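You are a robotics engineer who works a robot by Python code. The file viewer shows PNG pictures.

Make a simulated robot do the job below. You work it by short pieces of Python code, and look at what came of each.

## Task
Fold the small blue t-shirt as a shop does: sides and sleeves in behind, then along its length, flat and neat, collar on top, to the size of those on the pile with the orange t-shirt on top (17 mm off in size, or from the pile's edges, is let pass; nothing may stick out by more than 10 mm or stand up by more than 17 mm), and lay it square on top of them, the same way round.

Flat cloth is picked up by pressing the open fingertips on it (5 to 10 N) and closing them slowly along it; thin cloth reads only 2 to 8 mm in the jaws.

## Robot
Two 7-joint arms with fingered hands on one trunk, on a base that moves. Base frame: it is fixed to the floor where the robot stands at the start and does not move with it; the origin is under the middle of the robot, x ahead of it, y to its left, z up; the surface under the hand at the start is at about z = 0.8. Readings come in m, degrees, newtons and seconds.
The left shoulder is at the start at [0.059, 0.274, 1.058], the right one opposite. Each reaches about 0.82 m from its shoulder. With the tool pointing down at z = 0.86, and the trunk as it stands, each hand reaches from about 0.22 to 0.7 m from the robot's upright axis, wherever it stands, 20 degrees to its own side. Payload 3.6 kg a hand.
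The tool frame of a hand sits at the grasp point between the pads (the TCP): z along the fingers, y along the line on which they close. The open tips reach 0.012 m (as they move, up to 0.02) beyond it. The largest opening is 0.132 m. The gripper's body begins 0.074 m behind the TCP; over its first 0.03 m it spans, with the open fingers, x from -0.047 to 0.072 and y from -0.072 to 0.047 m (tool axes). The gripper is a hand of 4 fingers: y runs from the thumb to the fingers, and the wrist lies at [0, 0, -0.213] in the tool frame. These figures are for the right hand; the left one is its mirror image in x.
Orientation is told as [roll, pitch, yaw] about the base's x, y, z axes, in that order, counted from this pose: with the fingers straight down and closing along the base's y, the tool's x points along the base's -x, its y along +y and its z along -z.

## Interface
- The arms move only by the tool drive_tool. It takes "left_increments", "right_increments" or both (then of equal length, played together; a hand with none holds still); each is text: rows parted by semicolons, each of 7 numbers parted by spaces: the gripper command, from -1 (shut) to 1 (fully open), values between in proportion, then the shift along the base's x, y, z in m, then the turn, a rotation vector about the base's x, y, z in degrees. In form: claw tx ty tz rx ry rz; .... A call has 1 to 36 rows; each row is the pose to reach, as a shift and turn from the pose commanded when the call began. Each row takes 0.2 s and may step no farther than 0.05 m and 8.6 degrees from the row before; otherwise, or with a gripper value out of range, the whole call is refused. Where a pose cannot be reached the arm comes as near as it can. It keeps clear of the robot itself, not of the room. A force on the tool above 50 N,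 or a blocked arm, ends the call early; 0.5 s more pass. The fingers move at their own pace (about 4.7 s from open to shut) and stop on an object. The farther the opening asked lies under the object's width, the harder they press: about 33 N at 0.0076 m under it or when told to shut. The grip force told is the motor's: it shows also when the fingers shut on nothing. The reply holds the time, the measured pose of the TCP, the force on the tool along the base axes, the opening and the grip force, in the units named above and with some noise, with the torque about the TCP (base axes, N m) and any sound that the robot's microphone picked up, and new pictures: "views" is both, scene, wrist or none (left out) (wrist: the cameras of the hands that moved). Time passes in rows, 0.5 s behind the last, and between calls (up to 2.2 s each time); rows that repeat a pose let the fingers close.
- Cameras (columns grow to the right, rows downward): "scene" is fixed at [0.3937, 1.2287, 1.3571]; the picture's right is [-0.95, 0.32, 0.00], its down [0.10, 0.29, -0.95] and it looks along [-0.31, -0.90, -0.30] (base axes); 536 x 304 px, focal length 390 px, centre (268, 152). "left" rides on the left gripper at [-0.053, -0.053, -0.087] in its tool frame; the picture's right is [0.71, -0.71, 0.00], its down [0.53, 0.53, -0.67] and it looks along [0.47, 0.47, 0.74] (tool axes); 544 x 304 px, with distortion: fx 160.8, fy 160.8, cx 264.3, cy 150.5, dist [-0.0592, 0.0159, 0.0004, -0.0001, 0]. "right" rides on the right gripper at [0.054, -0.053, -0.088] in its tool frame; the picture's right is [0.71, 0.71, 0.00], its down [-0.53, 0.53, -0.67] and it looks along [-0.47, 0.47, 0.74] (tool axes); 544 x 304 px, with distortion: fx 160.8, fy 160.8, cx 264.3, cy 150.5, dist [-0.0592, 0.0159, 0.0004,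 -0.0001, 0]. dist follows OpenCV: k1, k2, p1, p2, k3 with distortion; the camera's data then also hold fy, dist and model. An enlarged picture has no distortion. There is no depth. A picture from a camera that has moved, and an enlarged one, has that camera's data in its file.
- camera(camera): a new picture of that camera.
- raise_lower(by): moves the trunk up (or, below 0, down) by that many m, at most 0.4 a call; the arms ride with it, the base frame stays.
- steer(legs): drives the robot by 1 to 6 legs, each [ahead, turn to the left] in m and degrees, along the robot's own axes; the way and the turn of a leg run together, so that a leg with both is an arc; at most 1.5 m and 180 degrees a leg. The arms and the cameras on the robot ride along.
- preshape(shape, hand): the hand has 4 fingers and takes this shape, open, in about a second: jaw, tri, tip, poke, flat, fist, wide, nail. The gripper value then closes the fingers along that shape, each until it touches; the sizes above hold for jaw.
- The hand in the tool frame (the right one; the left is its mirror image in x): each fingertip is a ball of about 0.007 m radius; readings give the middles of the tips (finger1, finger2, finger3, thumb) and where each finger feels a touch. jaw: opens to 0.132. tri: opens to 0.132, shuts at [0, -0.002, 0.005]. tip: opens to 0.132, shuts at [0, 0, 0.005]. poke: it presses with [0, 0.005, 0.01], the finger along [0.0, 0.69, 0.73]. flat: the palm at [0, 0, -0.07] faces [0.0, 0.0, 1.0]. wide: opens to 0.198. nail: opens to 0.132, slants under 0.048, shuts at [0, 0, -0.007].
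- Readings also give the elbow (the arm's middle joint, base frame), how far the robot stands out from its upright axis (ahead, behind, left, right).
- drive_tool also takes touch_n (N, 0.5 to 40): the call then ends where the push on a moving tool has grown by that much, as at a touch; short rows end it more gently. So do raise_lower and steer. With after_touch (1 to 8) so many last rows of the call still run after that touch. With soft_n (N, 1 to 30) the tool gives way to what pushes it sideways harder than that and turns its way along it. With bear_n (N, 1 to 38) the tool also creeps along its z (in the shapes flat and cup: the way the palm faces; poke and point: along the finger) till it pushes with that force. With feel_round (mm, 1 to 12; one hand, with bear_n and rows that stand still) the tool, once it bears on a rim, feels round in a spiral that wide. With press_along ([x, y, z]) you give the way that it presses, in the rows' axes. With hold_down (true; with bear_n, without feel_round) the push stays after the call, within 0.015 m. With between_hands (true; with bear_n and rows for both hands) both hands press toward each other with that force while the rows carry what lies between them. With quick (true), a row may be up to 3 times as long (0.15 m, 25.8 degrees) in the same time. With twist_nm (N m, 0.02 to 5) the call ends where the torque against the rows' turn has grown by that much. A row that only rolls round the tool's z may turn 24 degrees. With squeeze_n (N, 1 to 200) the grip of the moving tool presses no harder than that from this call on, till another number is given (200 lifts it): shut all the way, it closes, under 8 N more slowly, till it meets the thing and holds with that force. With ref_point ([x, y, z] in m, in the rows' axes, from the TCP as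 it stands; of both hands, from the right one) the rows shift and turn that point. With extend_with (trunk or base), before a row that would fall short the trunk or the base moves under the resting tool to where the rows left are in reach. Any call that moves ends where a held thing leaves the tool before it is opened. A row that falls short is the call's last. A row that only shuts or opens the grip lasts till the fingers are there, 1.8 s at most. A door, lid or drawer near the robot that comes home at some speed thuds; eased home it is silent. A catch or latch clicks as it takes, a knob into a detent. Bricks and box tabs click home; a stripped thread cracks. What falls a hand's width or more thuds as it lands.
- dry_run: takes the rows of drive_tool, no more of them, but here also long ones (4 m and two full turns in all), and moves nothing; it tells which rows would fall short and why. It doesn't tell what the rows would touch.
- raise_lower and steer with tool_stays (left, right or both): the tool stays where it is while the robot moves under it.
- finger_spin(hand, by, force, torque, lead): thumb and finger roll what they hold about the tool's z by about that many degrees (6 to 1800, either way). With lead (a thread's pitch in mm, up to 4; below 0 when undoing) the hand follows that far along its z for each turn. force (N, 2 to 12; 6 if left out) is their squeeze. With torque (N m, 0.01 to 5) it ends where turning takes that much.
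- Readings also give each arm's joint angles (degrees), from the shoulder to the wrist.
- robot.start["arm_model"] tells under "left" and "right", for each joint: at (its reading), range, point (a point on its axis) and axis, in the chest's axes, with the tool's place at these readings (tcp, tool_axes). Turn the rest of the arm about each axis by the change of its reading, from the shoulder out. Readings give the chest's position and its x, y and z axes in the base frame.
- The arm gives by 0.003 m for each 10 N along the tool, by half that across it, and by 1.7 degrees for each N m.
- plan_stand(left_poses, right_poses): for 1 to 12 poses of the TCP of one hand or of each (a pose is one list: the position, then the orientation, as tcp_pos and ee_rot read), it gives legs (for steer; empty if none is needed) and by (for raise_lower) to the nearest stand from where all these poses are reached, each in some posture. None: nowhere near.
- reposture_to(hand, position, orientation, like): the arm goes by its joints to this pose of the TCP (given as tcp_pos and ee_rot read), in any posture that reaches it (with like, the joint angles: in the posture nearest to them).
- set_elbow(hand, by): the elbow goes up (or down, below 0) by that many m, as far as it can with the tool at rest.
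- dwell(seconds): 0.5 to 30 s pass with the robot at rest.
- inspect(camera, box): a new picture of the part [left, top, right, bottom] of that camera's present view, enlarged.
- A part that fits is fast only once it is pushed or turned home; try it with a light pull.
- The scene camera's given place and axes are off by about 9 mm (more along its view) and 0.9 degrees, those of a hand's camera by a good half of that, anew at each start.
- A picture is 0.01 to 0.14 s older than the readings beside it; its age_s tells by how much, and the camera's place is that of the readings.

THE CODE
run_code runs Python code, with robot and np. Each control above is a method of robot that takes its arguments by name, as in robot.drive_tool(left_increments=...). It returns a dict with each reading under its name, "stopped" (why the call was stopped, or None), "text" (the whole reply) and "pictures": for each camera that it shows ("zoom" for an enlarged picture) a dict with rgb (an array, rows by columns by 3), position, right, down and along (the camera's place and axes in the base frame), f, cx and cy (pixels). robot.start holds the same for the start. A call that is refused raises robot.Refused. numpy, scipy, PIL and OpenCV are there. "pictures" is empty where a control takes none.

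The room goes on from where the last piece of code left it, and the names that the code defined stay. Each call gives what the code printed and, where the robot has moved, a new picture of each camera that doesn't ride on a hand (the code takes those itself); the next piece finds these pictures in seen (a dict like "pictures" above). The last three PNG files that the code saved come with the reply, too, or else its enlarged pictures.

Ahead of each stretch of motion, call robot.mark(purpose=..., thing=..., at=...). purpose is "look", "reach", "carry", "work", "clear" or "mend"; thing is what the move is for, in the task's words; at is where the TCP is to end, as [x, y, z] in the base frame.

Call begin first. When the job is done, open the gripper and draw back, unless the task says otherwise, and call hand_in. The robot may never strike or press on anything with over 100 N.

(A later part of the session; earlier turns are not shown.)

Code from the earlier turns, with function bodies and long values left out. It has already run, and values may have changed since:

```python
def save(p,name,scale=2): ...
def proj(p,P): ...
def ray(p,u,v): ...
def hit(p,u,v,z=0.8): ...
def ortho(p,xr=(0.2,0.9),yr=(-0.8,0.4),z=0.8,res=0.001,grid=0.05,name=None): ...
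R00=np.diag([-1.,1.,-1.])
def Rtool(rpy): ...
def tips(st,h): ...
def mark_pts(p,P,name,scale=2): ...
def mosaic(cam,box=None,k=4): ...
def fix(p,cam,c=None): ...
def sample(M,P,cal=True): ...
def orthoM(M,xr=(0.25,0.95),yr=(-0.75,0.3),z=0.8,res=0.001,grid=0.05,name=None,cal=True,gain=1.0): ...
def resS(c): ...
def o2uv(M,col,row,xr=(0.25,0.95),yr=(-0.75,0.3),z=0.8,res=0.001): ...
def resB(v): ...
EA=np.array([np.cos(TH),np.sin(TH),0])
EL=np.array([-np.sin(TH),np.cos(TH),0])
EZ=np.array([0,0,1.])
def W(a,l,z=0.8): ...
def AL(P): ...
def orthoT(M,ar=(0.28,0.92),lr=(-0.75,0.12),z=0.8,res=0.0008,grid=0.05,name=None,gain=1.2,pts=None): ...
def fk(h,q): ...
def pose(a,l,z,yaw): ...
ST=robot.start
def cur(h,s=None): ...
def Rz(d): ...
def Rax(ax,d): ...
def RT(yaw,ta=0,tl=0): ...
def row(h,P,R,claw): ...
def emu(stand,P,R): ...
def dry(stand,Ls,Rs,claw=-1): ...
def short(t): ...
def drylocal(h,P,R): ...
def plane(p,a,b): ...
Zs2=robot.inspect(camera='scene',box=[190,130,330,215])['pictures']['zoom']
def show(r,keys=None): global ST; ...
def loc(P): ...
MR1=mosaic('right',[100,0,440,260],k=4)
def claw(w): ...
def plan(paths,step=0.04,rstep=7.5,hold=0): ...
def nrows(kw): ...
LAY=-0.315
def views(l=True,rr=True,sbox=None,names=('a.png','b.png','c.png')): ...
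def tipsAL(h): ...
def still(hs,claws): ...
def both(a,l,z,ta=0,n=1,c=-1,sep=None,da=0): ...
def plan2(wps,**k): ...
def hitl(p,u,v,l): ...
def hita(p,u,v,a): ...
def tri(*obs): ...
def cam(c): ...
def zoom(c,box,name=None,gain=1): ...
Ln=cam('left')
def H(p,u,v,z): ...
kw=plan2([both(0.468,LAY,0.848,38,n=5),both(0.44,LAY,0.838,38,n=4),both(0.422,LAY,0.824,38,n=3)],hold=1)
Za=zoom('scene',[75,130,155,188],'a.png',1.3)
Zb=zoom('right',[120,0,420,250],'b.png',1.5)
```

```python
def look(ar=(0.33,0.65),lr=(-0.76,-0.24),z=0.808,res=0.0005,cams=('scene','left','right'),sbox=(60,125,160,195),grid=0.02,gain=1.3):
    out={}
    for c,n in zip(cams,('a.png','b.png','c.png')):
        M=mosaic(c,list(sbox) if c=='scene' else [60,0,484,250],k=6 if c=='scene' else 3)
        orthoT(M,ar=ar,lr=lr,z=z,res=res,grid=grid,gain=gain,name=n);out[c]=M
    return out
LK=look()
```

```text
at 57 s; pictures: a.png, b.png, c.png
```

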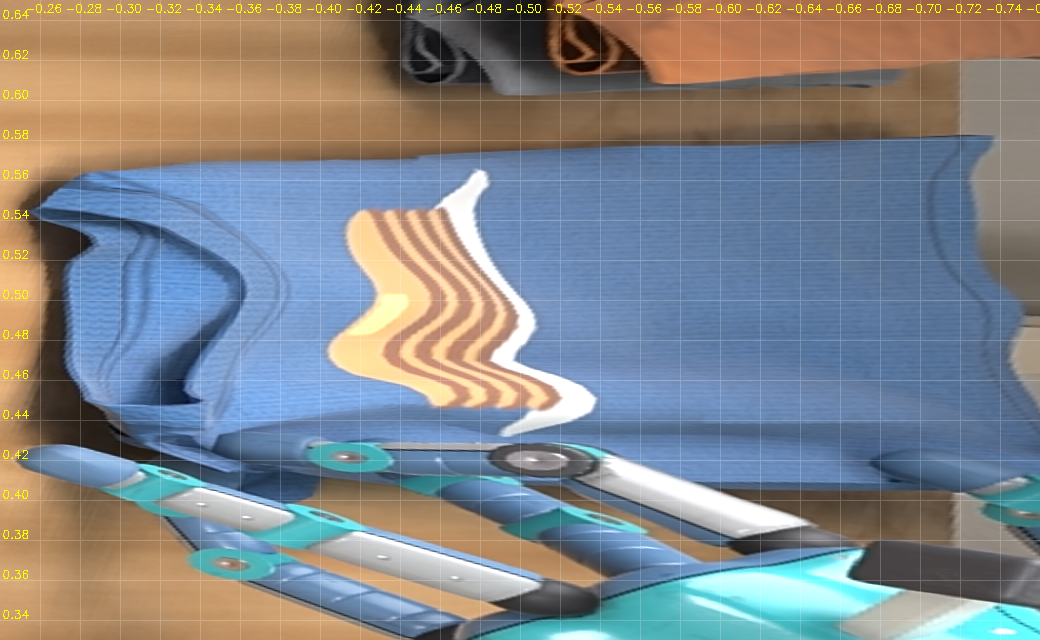

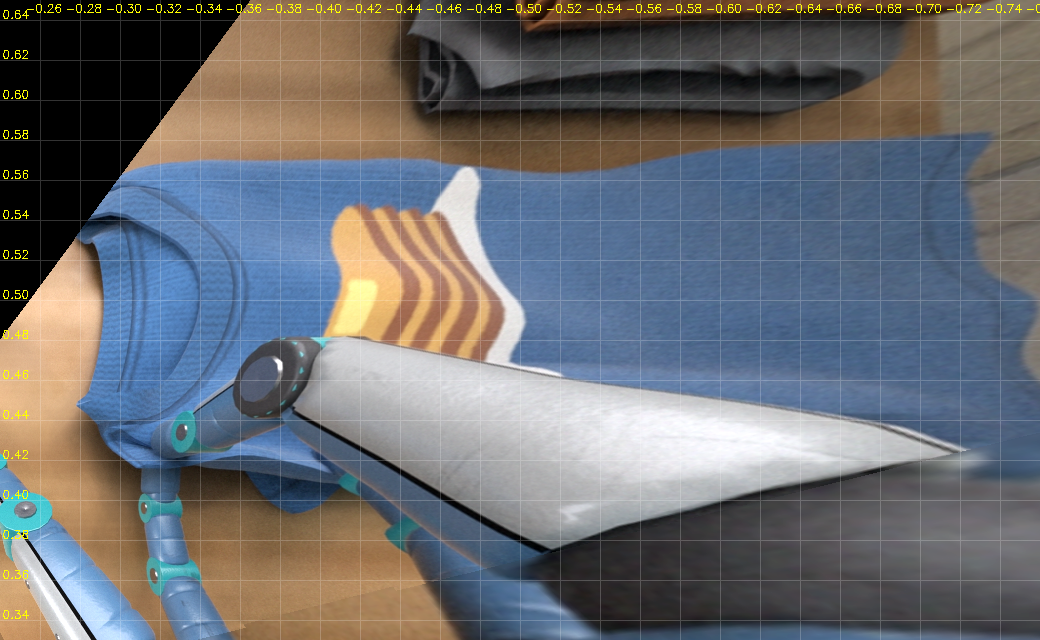

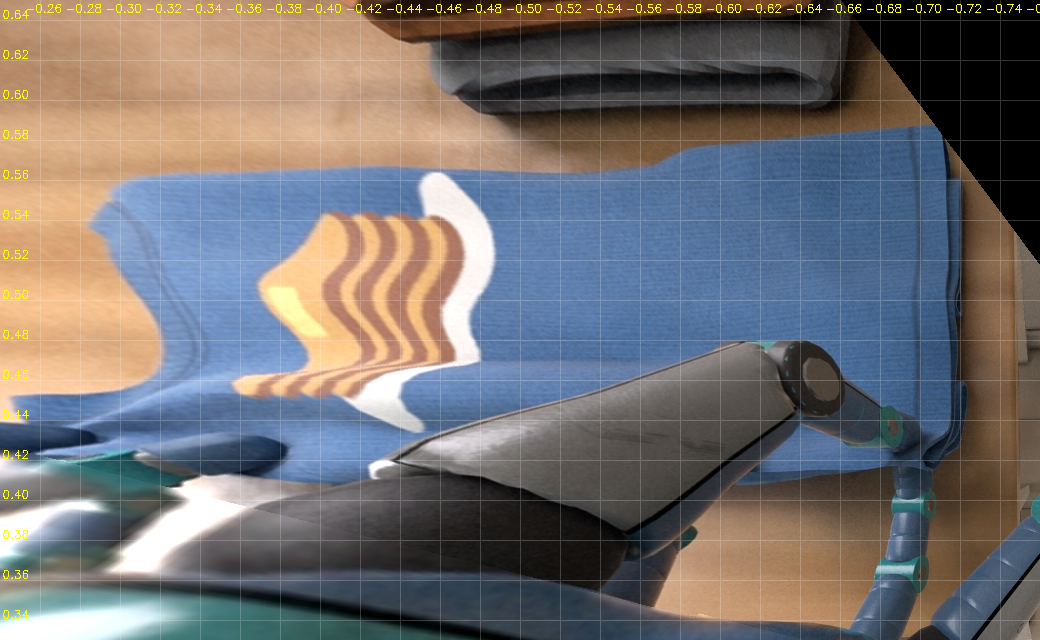

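```python
robot.mark(purpose='work',thing='small blue t-shirt',at=list(map(float,W(0.396,LAY,0.822))))
kw=plan2([both(0.405,LAY,0.826,38,n=3,da=0.007),both(0.396,LAY,0.823,38,n=2,da=0.012)],hold=1)
print(short(robot.dry_run(**kw)['text']))
r=show(robot.drive_tool(**kw))
LK=look(cams=('scene','left'))
Za=zoom('scene',[75,130,155,188],'c.png',1.3)
```

```text
every row is in reach
t=58.5 stopped=None
left alz=[ 0.3969 -0.3148  0.8231] rot=[-38.1, 0.1, 96.7] F(alz)=[ 1.5 -0.9 -0.1] w=0.0136 ff=33.4
right alz=[ 0.4081 -0.7052  0.8277] rot=[-37.9, -0.4, 96.6] F(alz)=[-0.5  0.4 -0.2] w=0.0129 ff=32.9
base a,l,psi=[ 0.0523 -0.486 ] 10.8 chest z 1.184
left joints allow a turn about the tool's z of: [130.0, -60.0]
right joints allow a turn about the tool's z of: [110.0, -70.0]
at 59 s; pictures: scene, a.png, b.png, c.png
```

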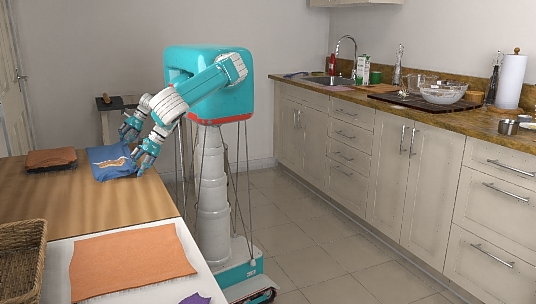

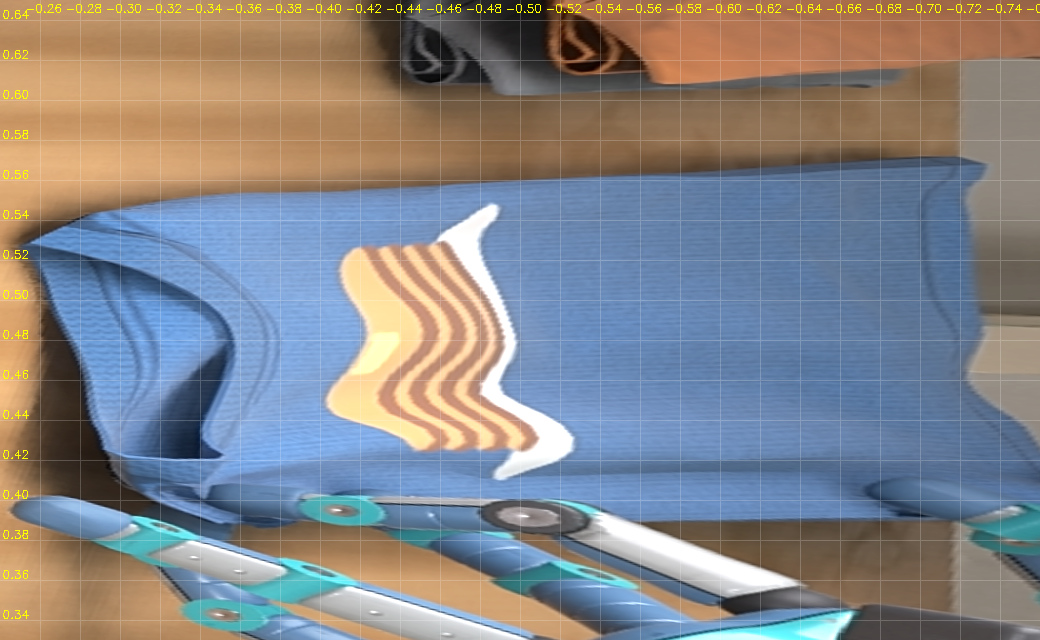

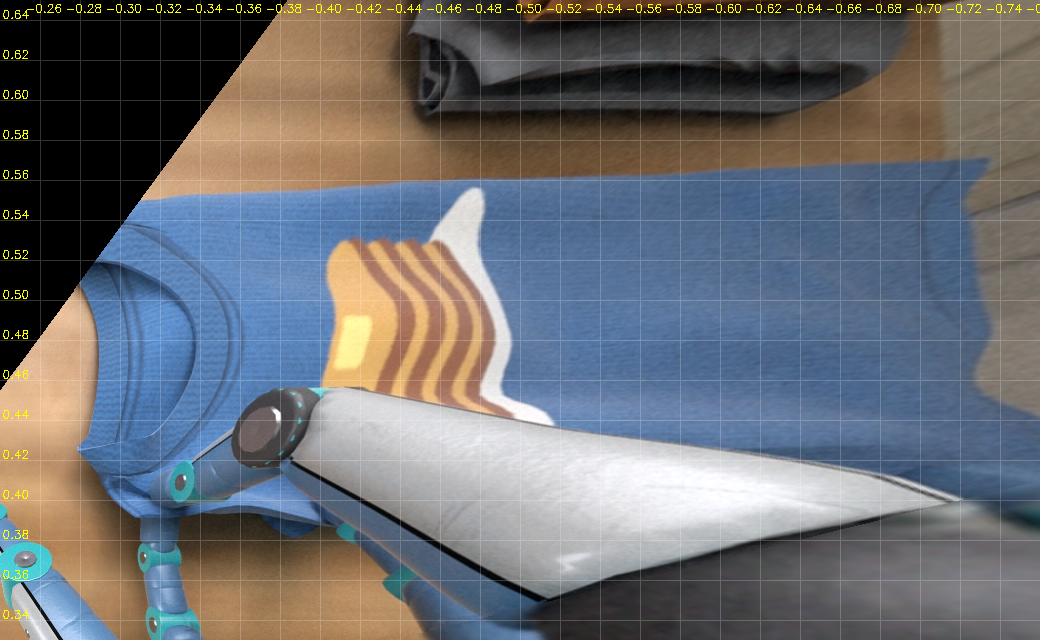

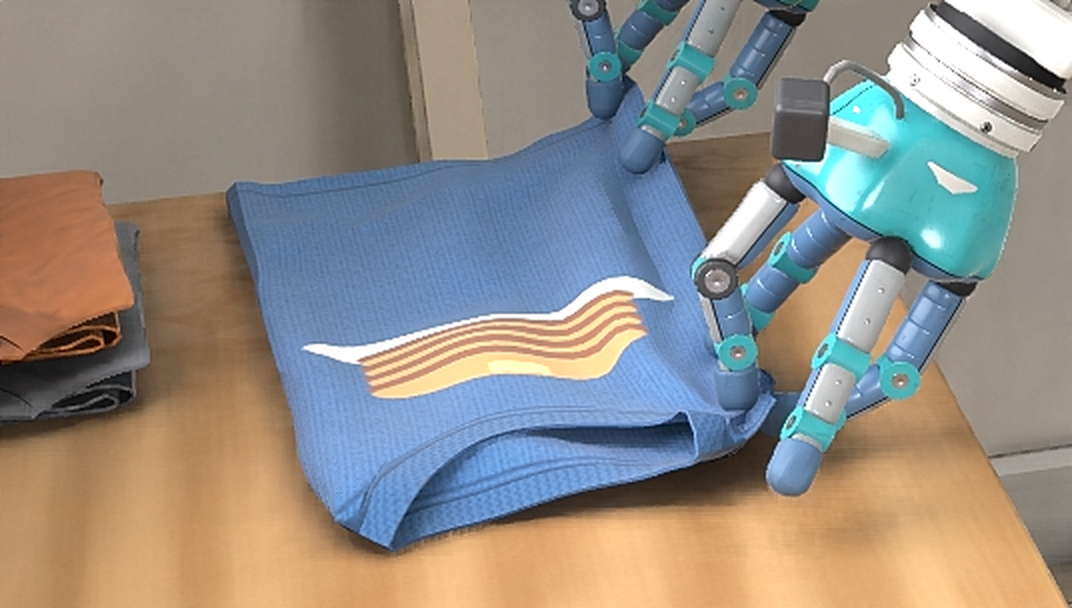

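```python
robot.mark(purpose='clear',thing='small blue t-shirt',at=list(map(float,W(0.45,-0.27,0.94))))
c1=claw(0.026);c0=claw(0.048)
PL,RL=cur('left');PR,RR=cur('right')
kw=plan({'left':[(PL-0.002*EZ,RL,c1,1),(PL-0.002*EZ,RL,c1,4),(PL-0.018*EA+0.004*EZ,RT(90,33),c1,3),(PL-0.016*EA+0.04*EZ,RT(90,22),c1,2),(W(0.45,-0.27,0.94),RT(90),c0,5)],
         'right':[(PR-0.002*EZ,RR,c1,1),(PR-0.002*EZ,RR,c1,4),(PR-0.018*EA+0.004*EZ,RT(90,33),c1,3),(PR-0.016*EA+0.04*EZ,RT(90,22),c1,2),(W(0.43,-0.63,0.94),RT(90),c0,5)]},hold=0)
print(nrows(kw),short(robot.dry_run(**kw)['text']))
```

```text
15 right hand would fall short: row 7, 8, 9, 10, 11, 12, 13, 14, 15 (row 7: joint 4 at its end (1 is at the shoulder); short by 0.004 m and 1.0 degrees; another posture of the arm reaches the last pose; with extend_with the robot looks for a place from which the rows are in reach)
at 59 s; pictures: scene
```

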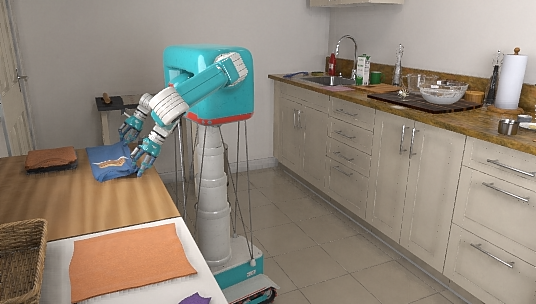

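```python
print(ST['right_joint angles'],ST['left_joint angles'],ST['right_elbow'])
def var(da,dl,t1,t2,end):
    return plan({'left':[(PL-0.002*EZ,RL,c1,1),(PL-0.002*EZ,RL,c1,4),(PL-0.018*EA+0.004*EZ,RT(90,33),c1,3),(PL-0.016*EA+0.04*EZ,RT(90,22),c1,3),(W(0.45,-0.27,0.94),RT(90),c0,5)],
         'right':[(PR-0.002*EZ,RR,c1,1),(PR-0.002*EZ,RR,c1,4),(PR+da*EA+dl*EL+0.002*EZ,RT(90,t1),c1,3),(PR+(da+0.005)*EA+dl*EL+0.035*EZ,RT(90,t2),c1,3),(end,RT(90),c0,5)]},hold=0)
for v in[(-0.012,-0.02,28,10,W(0.45,-0.63,0.94)),(-0.006,-0.03,28,10,W(0.47,-0.63,0.94)),(-0.012,0.0,25,5,W(0.47,-0.60,0.94))]:
    print(v,short(robot.dry_run(**var(*v))['text']))
```

```text
[-10.8, 39.8, -33.0, 143.4, -6.0, -86.9, -123.2] [69.8, 35.0, -104.6, 126.9, -163.0, 82.7, 112.8] [0.235, -0.9271, 0.9361]
(-0.012, -0.02, 28, 10, array([ 0.51842536, -0.57500882,  0.94      ])) right hand would fall short: row 10 (row 10: joint 4, 6, 7 at its end (1 is at the shoulder); short by 0.005 m and 2.0 degrees; another posture of the arm reaches the last pose; with extend_with the robot looks for a place from which the rows are in reach)
(-0.006, -0.03, 28, 10, array([ 0.5382968 , -0.57274476,  0.94      ])) every row is in reach
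(-0.012, 0.0, 25, 5, array([ 0.5349007, -0.5429376,  0.94     ])) every row is in reach
at 59 s; pictures: scene
```

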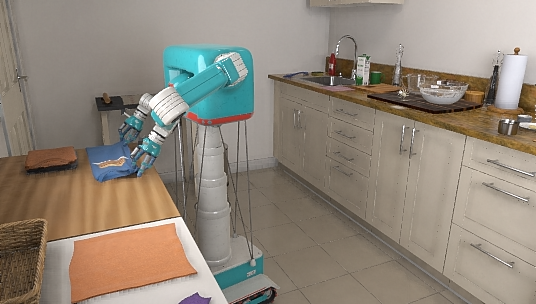

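```python
r=show(robot.drive_tool(**var(-0.012,0.0,25,5,W(0.47,-0.60,0.94))))
print(ST['right_joint angles'],ST['left_joint angles'],ST['right_elbow'],ST['left_elbow'])
LK=look()
```

```text
t=62.3 stopped=None
left alz=[ 0.45   -0.2703  0.9397] rot=[0.2, 0.1, 96.1] F(alz)=[-0.7 -0.  -0.3] w=0.0458 ff=0.0
right alz=[ 0.4695 -0.5994  0.9401] rot=[-0.3, 0.2, 96.3] F(alz)=[ 0.   0.2 -0.1] w=0.0479 ff=0.1
base a,l,psi=[ 0.0523 -0.486 ] 10.8 chest z 1.184
left joints allow a turn about the tool's z of: [230.0, -110.0]
right joints allow a turn about the tool's z of: [270.0, -80.0]
[51.6, 44.0, -44.4, 118.6, 72.0, -109.3, -96.3] [87.9, 46.1, -87.1, 105.2, -88.0, 75.4, 64.8] [0.506, -0.817, 1.069] [0.3079, 0.006, 1.2261]
at 62 s; pictures: scene, a.png, b.png, c.png
```

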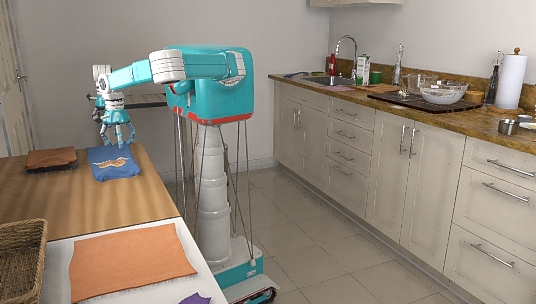

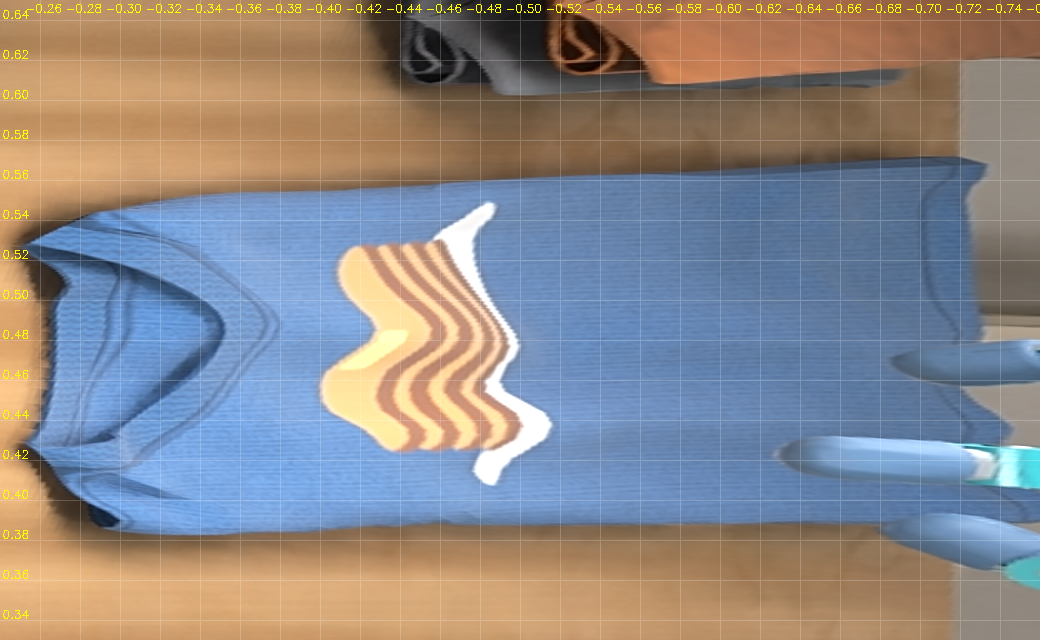

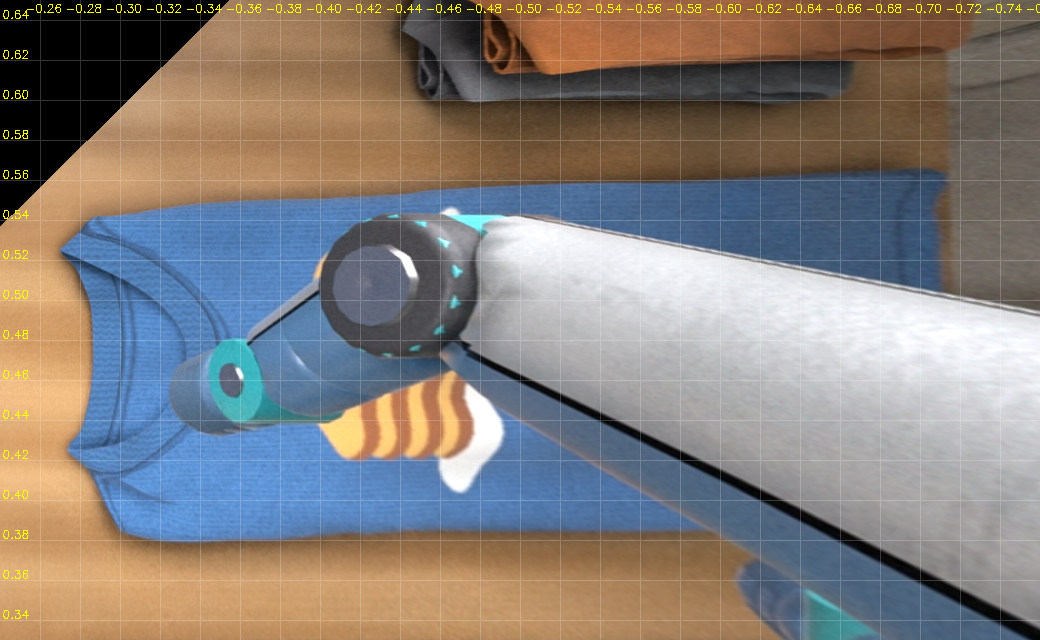

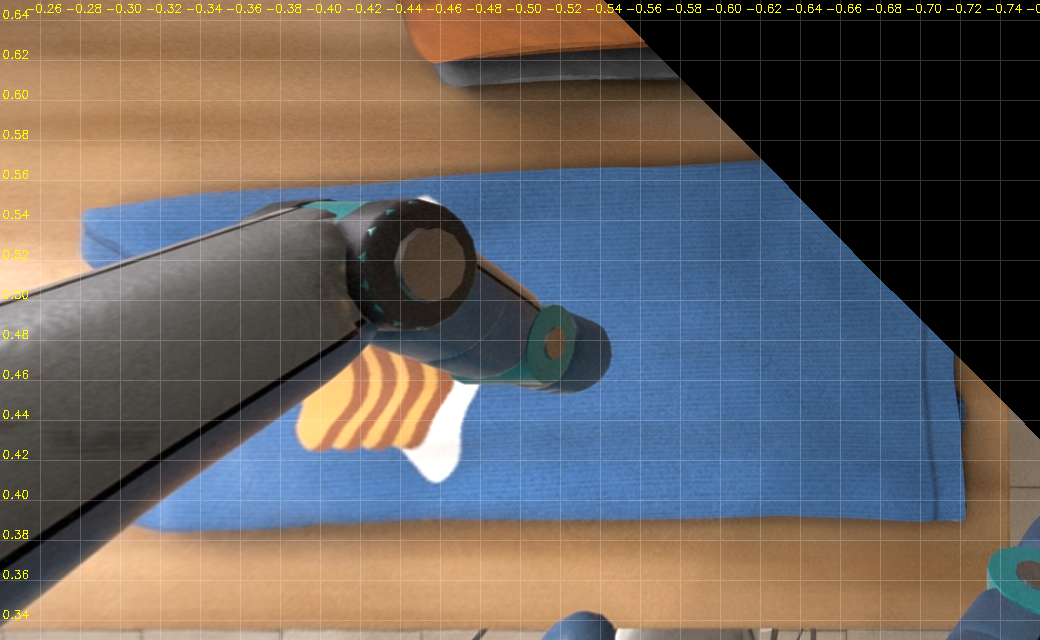

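```python
Za=zoom('scene',[82,142,150,186],'a.png',1.3);Zc=zoom('left',[150,60,400,240],'b.png',1.2);Zb=zoom('right',[150,0,420,200],'c.png',1.2)
```

```text
at 62 s; pictures: a.png, b.png, c.png
```

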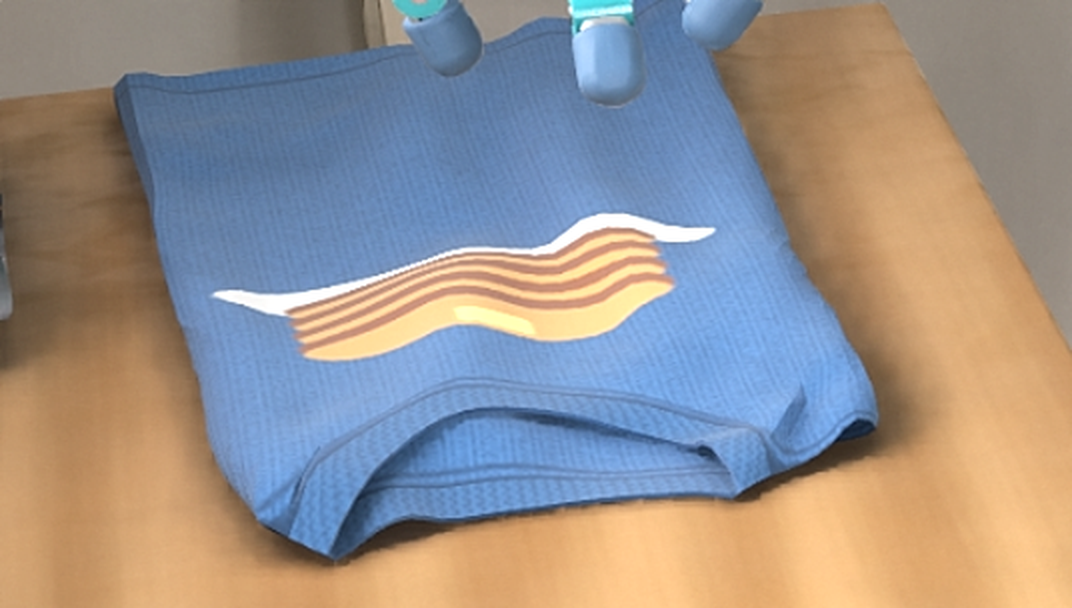

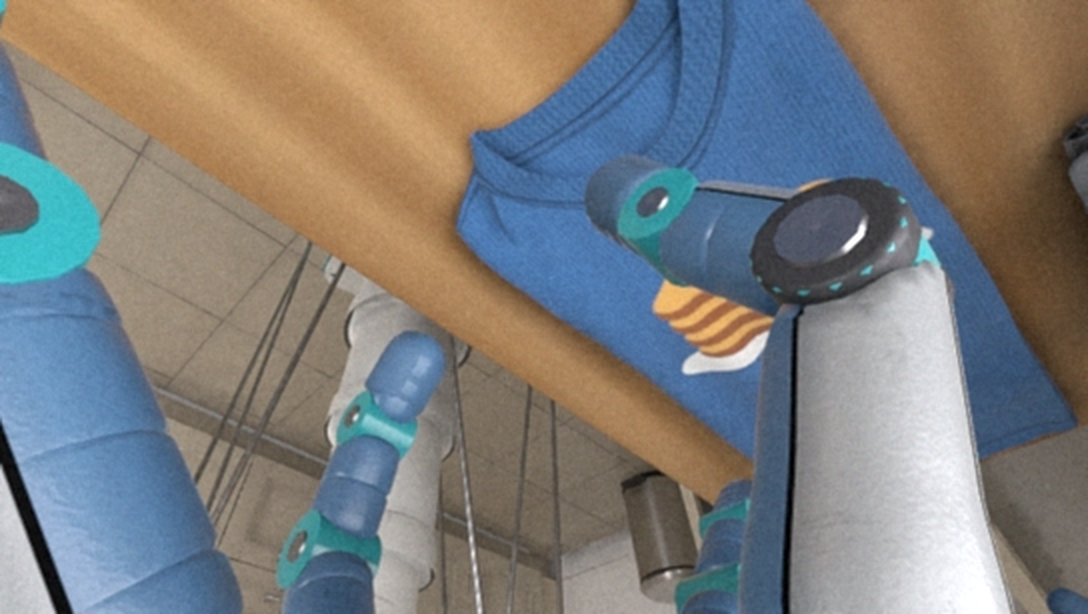

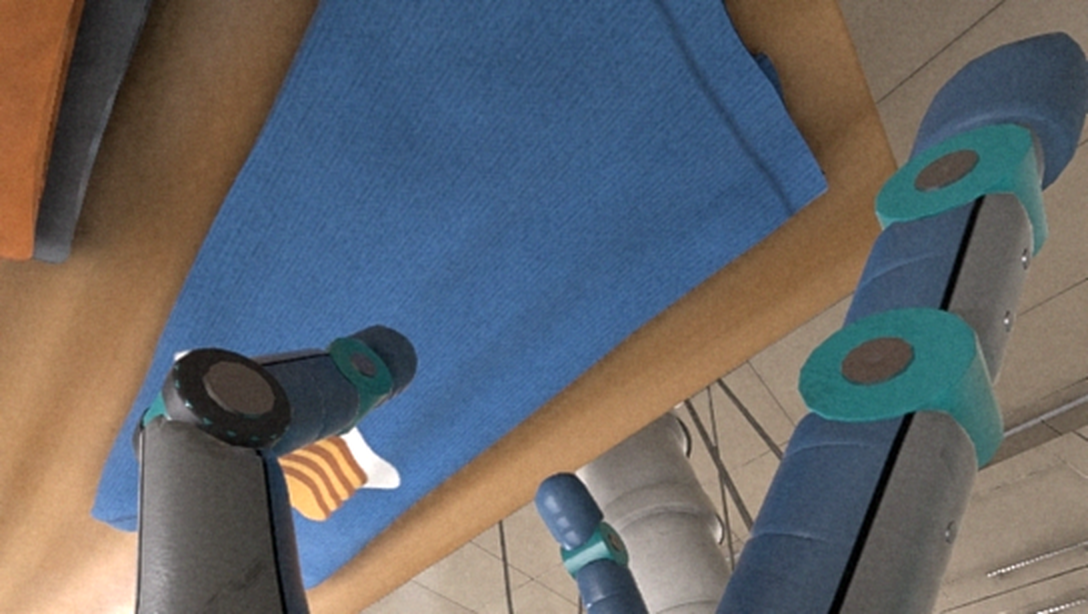

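```python
Rb=fix(MR1['base'],'right')
print('skirting (right cam)',[AL(hit(Rb,u/2,v/2,0)).round(3) for u,v in[(378,35),(420,92)]])
print('skirting (left cam)',[AL(hit(Ln,u/2,v/2,0)).round(3) for u,v in[(830,280),(1000,385)]])
Rn=cam('right');Ln=cam('left')
save(dict(rgb=(Rn['rgb']*1.3).clip(0,255)),'a.png');save(dict(rgb=(Ln['rgb']*1.3).clip(0,255)),'b.png')
Za=zoom('scene',[0,0,200,180],'c.png',1.4)
```

```text
skirting (right cam) [array([ 0.907, -0.952,  0.   ]), array([ 0.914, -0.789,  0.   ])]
skirting (left cam) [array([ 0.858, -2.079,  0.   ]), array([ 1.514, -4.121,  0.   ])]
at 62 s; pictures: a.png, b.png, c.png
```

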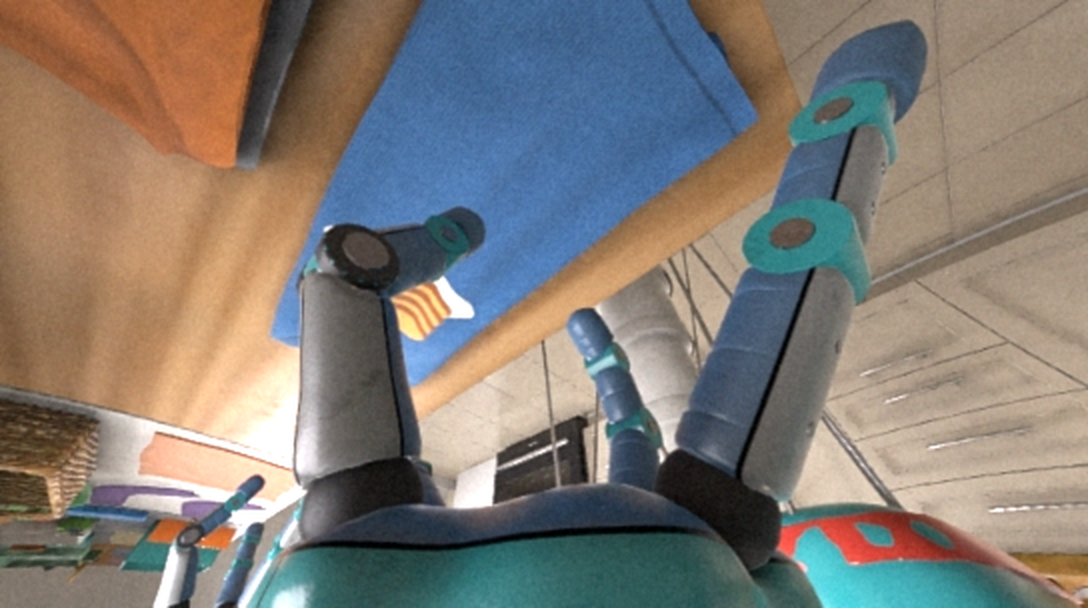

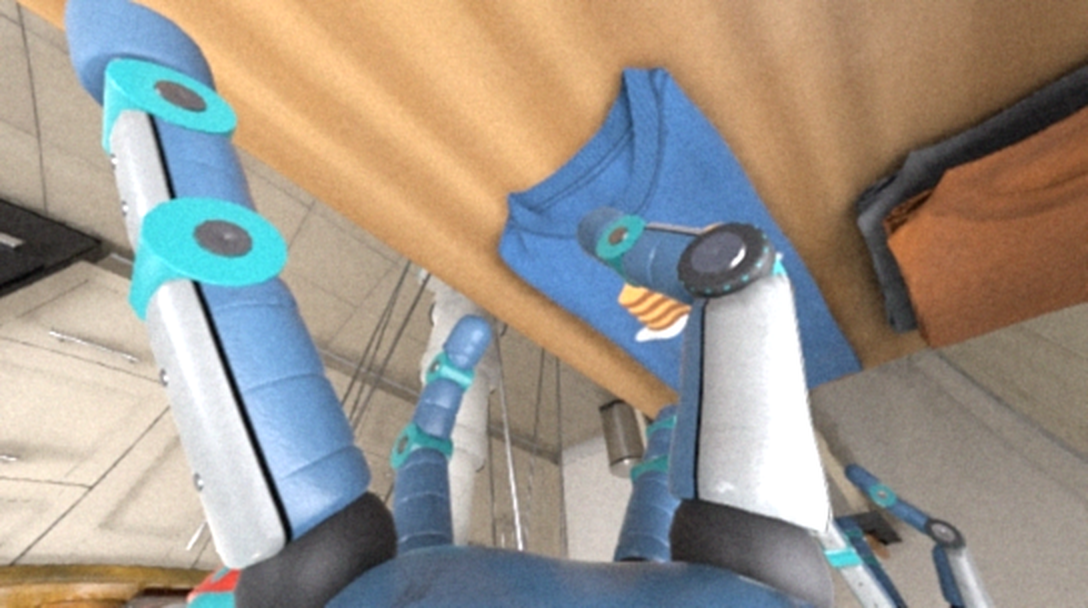

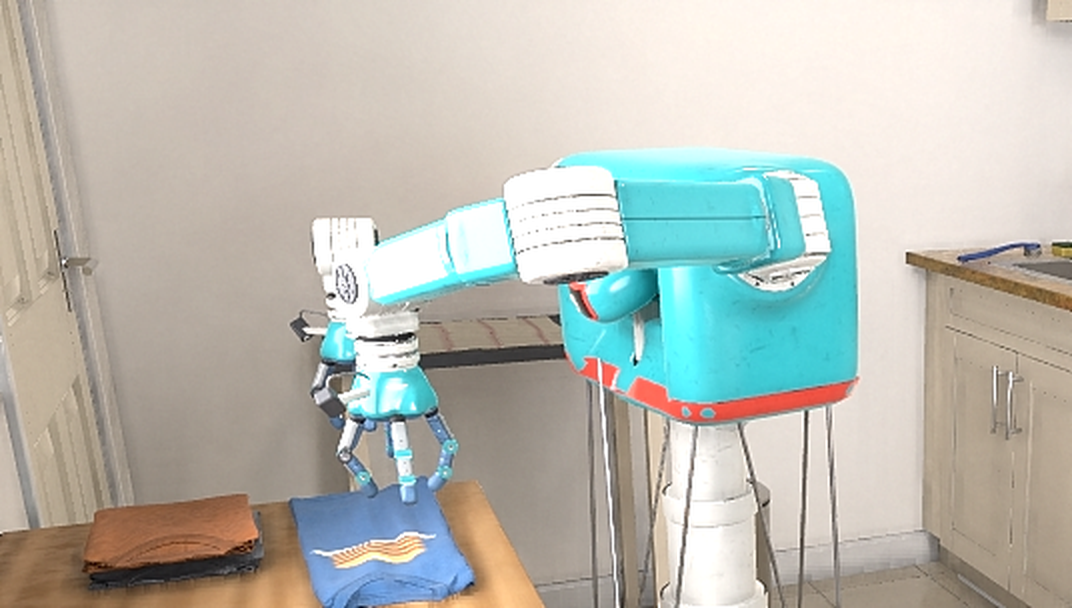

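```python
def RP(yaw,p,roll=0):
    """table yaw, then pitch about the side-finger axis so that the fingers lean toward +l; roll leans them toward +a"""
    R=Rz(6.5+yaw)@R00
    ax=R[:,0]*np.sign(R[:,0]@EA)
    return Rax(-EL,roll)@Rax(ax,p)@R
print(AL(RP(166,38)[:,2]).round(2),AL(RP(166,0,10)[:,2]).round(2))
YW=166
Ls=[(W(0.468,-0.335,0.81),RT(92)),(W(0.468,-0.235,0.81),RT(92)),(W(0.42,-0.27,0.90),RT(120)),(W(0.36,-0.40,0.89),RP(YW,0)),(W(0.411,-0.401,0.86),RP(YW,0)),(W(0.411,-0.401,0.81),RP(YW,0)),(W(0.411,-0.32,0.91),RP(YW,20)),(W(0.411,-0.22,1.03),RP(YW,38)),(W(0.411,-0.24,1.10),RP(YW,38))]
Rs=[(cur('right'))]*2+[(W(0.55,-0.52,0.92),RT(120)),(W(0.58,-0.40,0.89),RP(YW,0)),(W(0.537,-0.397,0.86),RP(YW,0)),(W(0.537,-0.397,0.81),RP(YW,0)),(W(0.537,-0.316,0.91),RP(YW,20)),(W(0.537,-0.216,1.03),RP(YW,38)),(W(0.537,-0.236,1.10),RP(YW,38))]
print(short(dry(None,Ls,Rs)))
for stand in[(0.32,-1.045,55,0),(0.33,-1.05,52,0),(0.30,-1.04,52,0),(0.35,-1.05,58,0),(0.30,-1.05,48,0)]:
    Ls=[(W(0.635,-0.50,1.12),RP(YW,40)),(W(0.63,-0.45,1.08),RP(YW,45)),(W(0.636,-0.56,0.97),RP(YW,38)),(W(0.642,-0.659,0.86),RP(YW,35)),(W(0.642,-0.685,0.87),RP(YW,30))]
    Rs=[(P+0.126*EA+0.007*EL,R) for P,R in Ls]
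    print(stand,short(dry(stand,Ls,Rs)))
```

```text
[ 0.15  0.6  -0.79] [ 0.17  0.   -0.98]
right hand would fall short: row 4, 5, 6, 7 (row 4: joint 7 at its end (1 is at the shoulder); short by 0.033 m and 12.0 degrees; the last pose is in reach with the trunk moved by -0.1 m; with extend_with the robot looks for a place from which the rows are in reach)
(0.32, -1.045, 55, 0) every row is in reach
(0.33, -1.05, 52, 0) right hand would fall short: row 2 (row 2: joint 7 at its end (1 is at the shoulder); short by 0.012 m and 1.0 degrees; another posture of the arm reaches the last pose; with extend_with the robot looks for a place from which the rows are in reach)
(0.3, -1.04, 52, 0) right hand would fall short: row 2 (row 2: joint 7 at its end (1 is at the shoulder); short by 0.01 m and 1.0 degrees; another posture of the arm reaches the last pose; with extend_with the robot looks for a place from which the rows are in reach)
(0.35, -1.05, 58, 0) every row is in reach
(0.3, -1.05, 48, 0) right hand would fall short: row 1, 2, 3 (row 1: joint 7 at its end (1 is at the shoulder); short by 0.011 m and 1.0 degrees; another posture of the arm reaches the last pose; with extend_with the robot looks for a place from which the rows are in reach)
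at 62 s; pictures: scene
```

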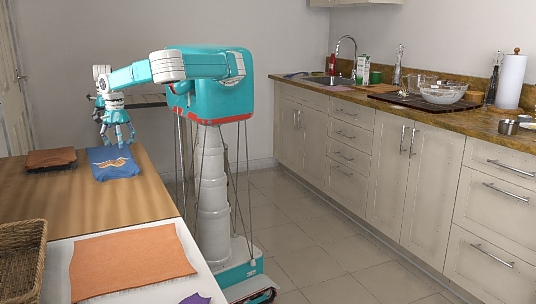

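```python
robot.mark(purpose='reach',thing='small blue t-shirt',at=list(map(float,W(0.455,-0.385,0.815))))
cL=claw(0.086);cR=claw(0.076)
kw=plan({'left':[(W(0.455,-0.375,0.86),RT(92),cL,5),(W(0.455,-0.385,0.826),RT(92),cL,3)],'right':[(W(0.468,-0.65,0.865),RT(92),cR,5),(W(0.468,-0.655,0.831),RT(92),cR,3)]})
r=show(robot.drive_tool(**kw))
def rel(d): return {h+'_increments':';'.join('%.4f %.5f %.5f %.5f 0 0 0'%(c,*v) for c,v in rows) for h,rows in d.items()}
Z3_=np.zeros(3)
r=show(robot.drive_tool(**rel({'left':[(cL,Z3_)]*8,'right':[(cR,Z3_)]*8}),bear_n=4))
Za=zoom('scene',[75,130,155,188],'a.png',1.3)
```

```text
t=64.4 stopped=None
left alz=[ 0.4549 -0.3848  0.8253] rot=[0.0, -0.2, 98.4] F(alz)=[-0.1  0.1 -0.3] w=0.0864 ff=0.0
right alz=[ 0.4687 -0.656   0.8308] rot=[0.3, 0.2, 98.6] F(alz)=[-0.1  0.   0. ] w=0.0756 ff=0.1
base a,l,psi=[ 0.0523 -0.486 ] 10.8 chest z 1.184
left joints allow a turn about the tool's z of: [240.0, -100.0]
right joints allow a turn about the tool's z of: [290.0, -70.0]
t=66.4 stopped=None
left alz=[ 0.455  -0.385   0.8155] rot=[0.1, -0.1, 98.4] F(alz)=[-0.3  0.2  3. ] w=0.0864 ff=0.0
right alz=[ 0.4683 -0.6555  0.8195] rot=[0.3, 0.2, 98.6] F(alz)=[ 0.1 -0.2  0.3] w=0.0756 ff=0.1
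base a,l,psi=[ 0.0523 -0.486 ] 10.8 chest z 1.184
left joints allow a turn about the tool's z of: [240.0, -100.0]
right joints allow a turn about the tool's z of: [300.0, -70.0]
at 66 s; pictures: scene, a.png
```

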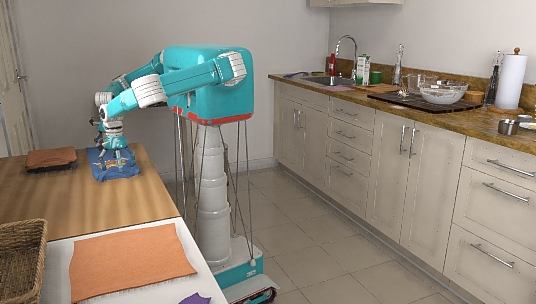

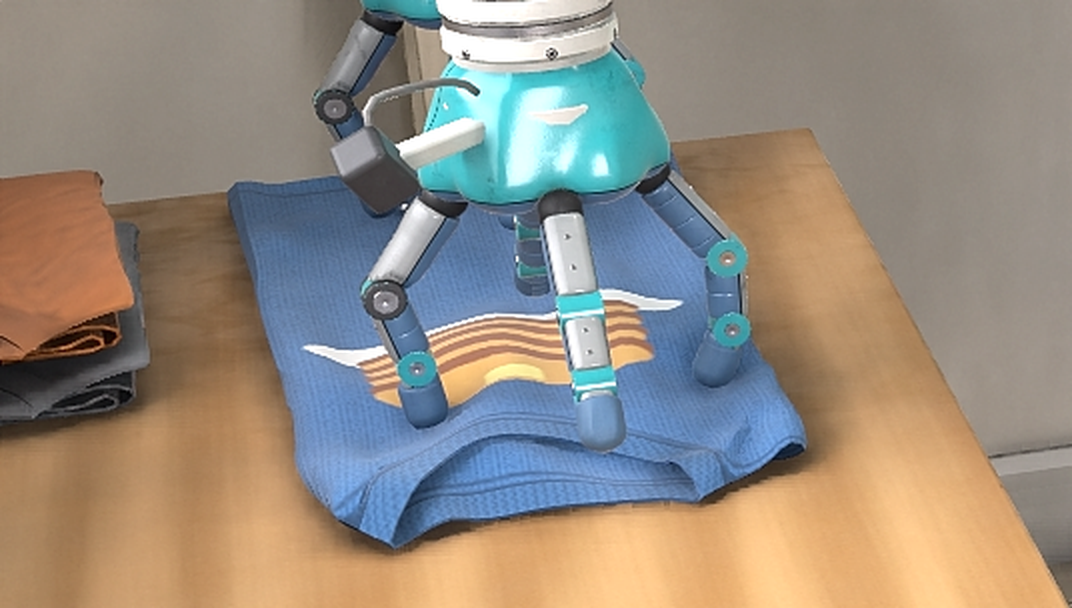

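```python
robot.mark(purpose='work',thing='small blue t-shirt',at=list(map(float,W(0.41,-0.385,0.815))))
ds=[0]*4+[0.003,0.008,0.015,0.0225,0.03,0.037,0.042,0.045]
r=show(robot.drive_tool(**rel({'left':[(cL,-d*EA) for d in ds],'right':[(cR,-d*EA) for d in ds]}),bear_n=4))
LK=look(ar=(0.30,0.62),cams=('scene','right'))
Za=zoom('scene',[80,130,160,188],'c.png',1.3)
```

```text
t=69.2 stopped=None
left alz=[ 0.4111 -0.385   0.8152] rot=[0.1, -0.1, 98.4] F(alz)=[2.2 0.4 5.9] w=0.0868 ff=0.0
right alz=[ 0.4246 -0.6554  0.8152] rot=[0.2, 0.2, 98.5] F(alz)=[1.3 0.1 3.9] w=0.0752 ff=0.1
base a,l,psi=[ 0.0523 -0.486 ] 10.8 chest z 1.184
left joints allow a turn about the tool's z of: [250.0, -90.0]
right joints allow a turn about the tool's z of: [290.0, -80.0]
at 69 s; pictures: scene, a.png, b.png, c.png
```

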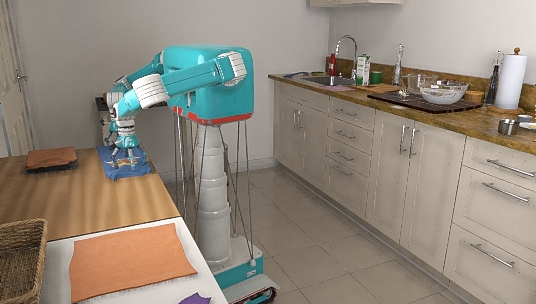

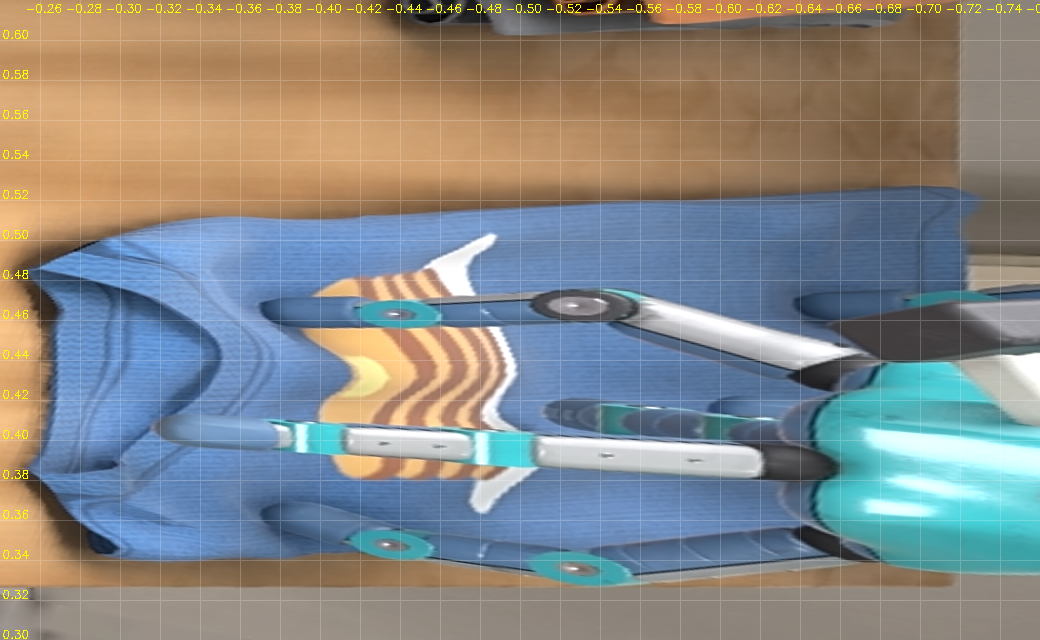

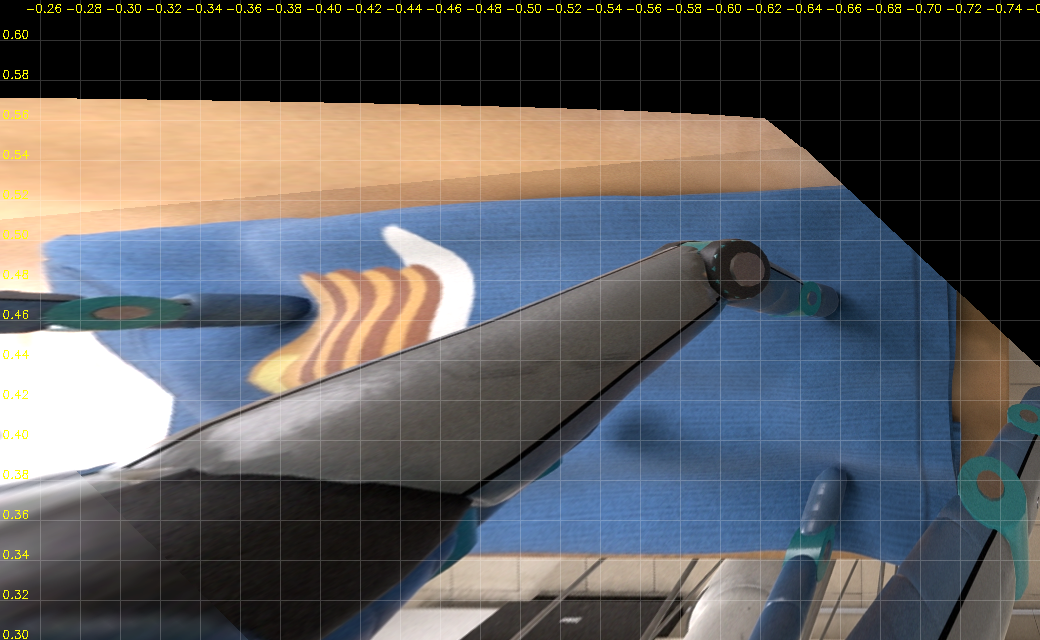

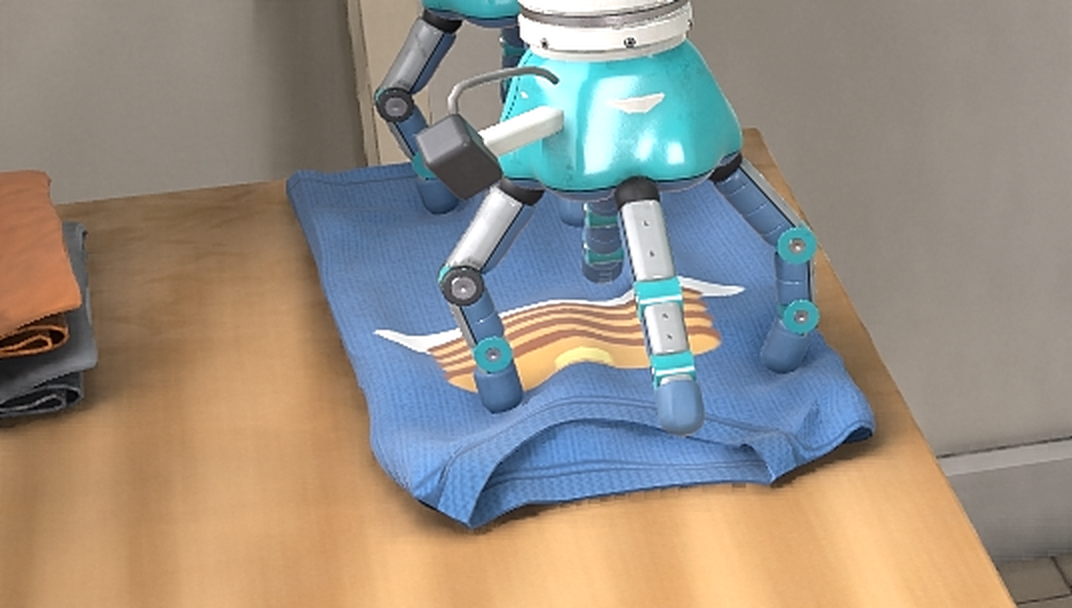

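```python
robot.mark(purpose='clear',thing='small blue t-shirt',at=list(map(float,W(0.47,-0.223,0.96))))
PL,RL=cur('left');PR,RR=cur('right');c2=claw(0.064)
kw=plan({'left':[(PL+0.035*EZ,RL,cL,3),(W(0.47,-0.223,0.96),RT(102),c2,7)],'right':[(PR+0.035*EZ,RR,cR,3),(W(0.566,-0.51,0.96),RT(102),c2,7)]})
print(short(robot.dry_run(**kw)['text']))
r=show(robot.drive_tool(**kw))
def locel(h):
    x,y,hd=ST['robot x, y, heading'];return (Rz(-hd)@(np.array(ST[h+'_elbow'])-np.array([x,y,0]))).round(3)
print(locel('left'),locel('right'),ST['stands out'],ST['right_joint angles'],ST['left_joint angles'])
Zs2f=fix(Zs2,'scene');print('black table feet',H(Zs2f,88,475,0),H(Zs2f,15,375,0))
Za=zoom('scene',[85,135,165,190],'a.png',1.3)
```

```text
every row is in reach
t=72.3 stopped=None
left alz=[ 0.4682 -0.2231  0.9576] rot=[-0.2, -0.3, 108.6] F(alz)=[-0.5  0.2 -0.1] w=0.0633 ff=0.1
right alz=[ 0.5649 -0.5103  0.9584] rot=[0.1, 0.0, 108.6] F(alz)=[-0.4  0.   0.1] w=0.0644 ff=0.0
base a,l,psi=[ 0.0523 -0.486 ] 10.8 chest z 1.184
left joints allow a turn about the tool's z of: [240.0, -100.0]
right joints allow a turn about the tool's z of: [290.0, -50.0]
[0.322 0.429 1.233] [ 0.341 -0.359  1.127] [0.57, 0.26, 0.5, 0.43] [70.6, 32.4, -55.1, 86.1, 74.8, -100.8, -119.1] [87.3, 51.7, -85.1, 102.5, -86.2, 77.6, 69.0]
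black table feet [-0.1832 -1.7381  0.    ] [-0.1794 -2.0698 -0.    ]
at 72 s; pictures: scene, a.png
```

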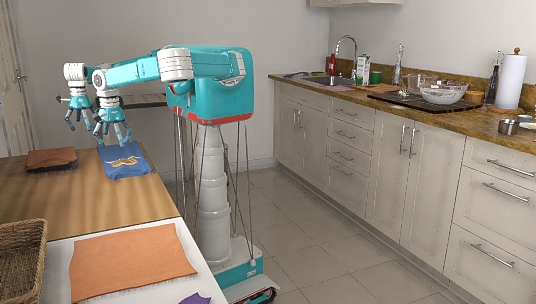

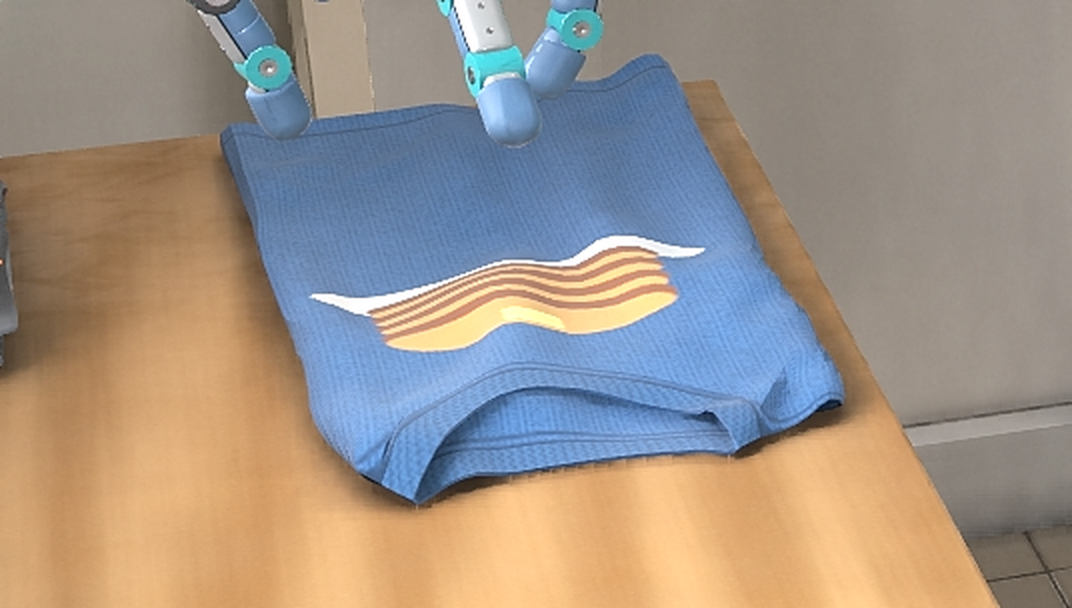

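```python
robot.mark(purpose='reach',thing='small blue t-shirt',at=list(map(float,W(0.367,-0.501,0.815))))
r=show(robot.steer(legs=[[-0.08,-100],[0.62,0],[0.18,120]]))
views()
```

```text
t=85.8 stopped=None
left alz=[ 0.4688 -0.7774  0.9576] rot=[-0.1, -0.3, 130.8] F(alz)=[-0.2  0.5 -0.4] w=0.0633 ff=0.0
right alz=[ 0.6662 -1.0068  0.9581] rot=[0.2, 0.0, 130.7] F(alz)=[-0.2 -0.2  0.2] w=0.0644 ff=0.0
base a,l,psi=[ 0.1828 -1.1773] 32.8 chest z 1.183
cut short: leg 3
at 86 s; pictures: scene, a.png, b.png
```

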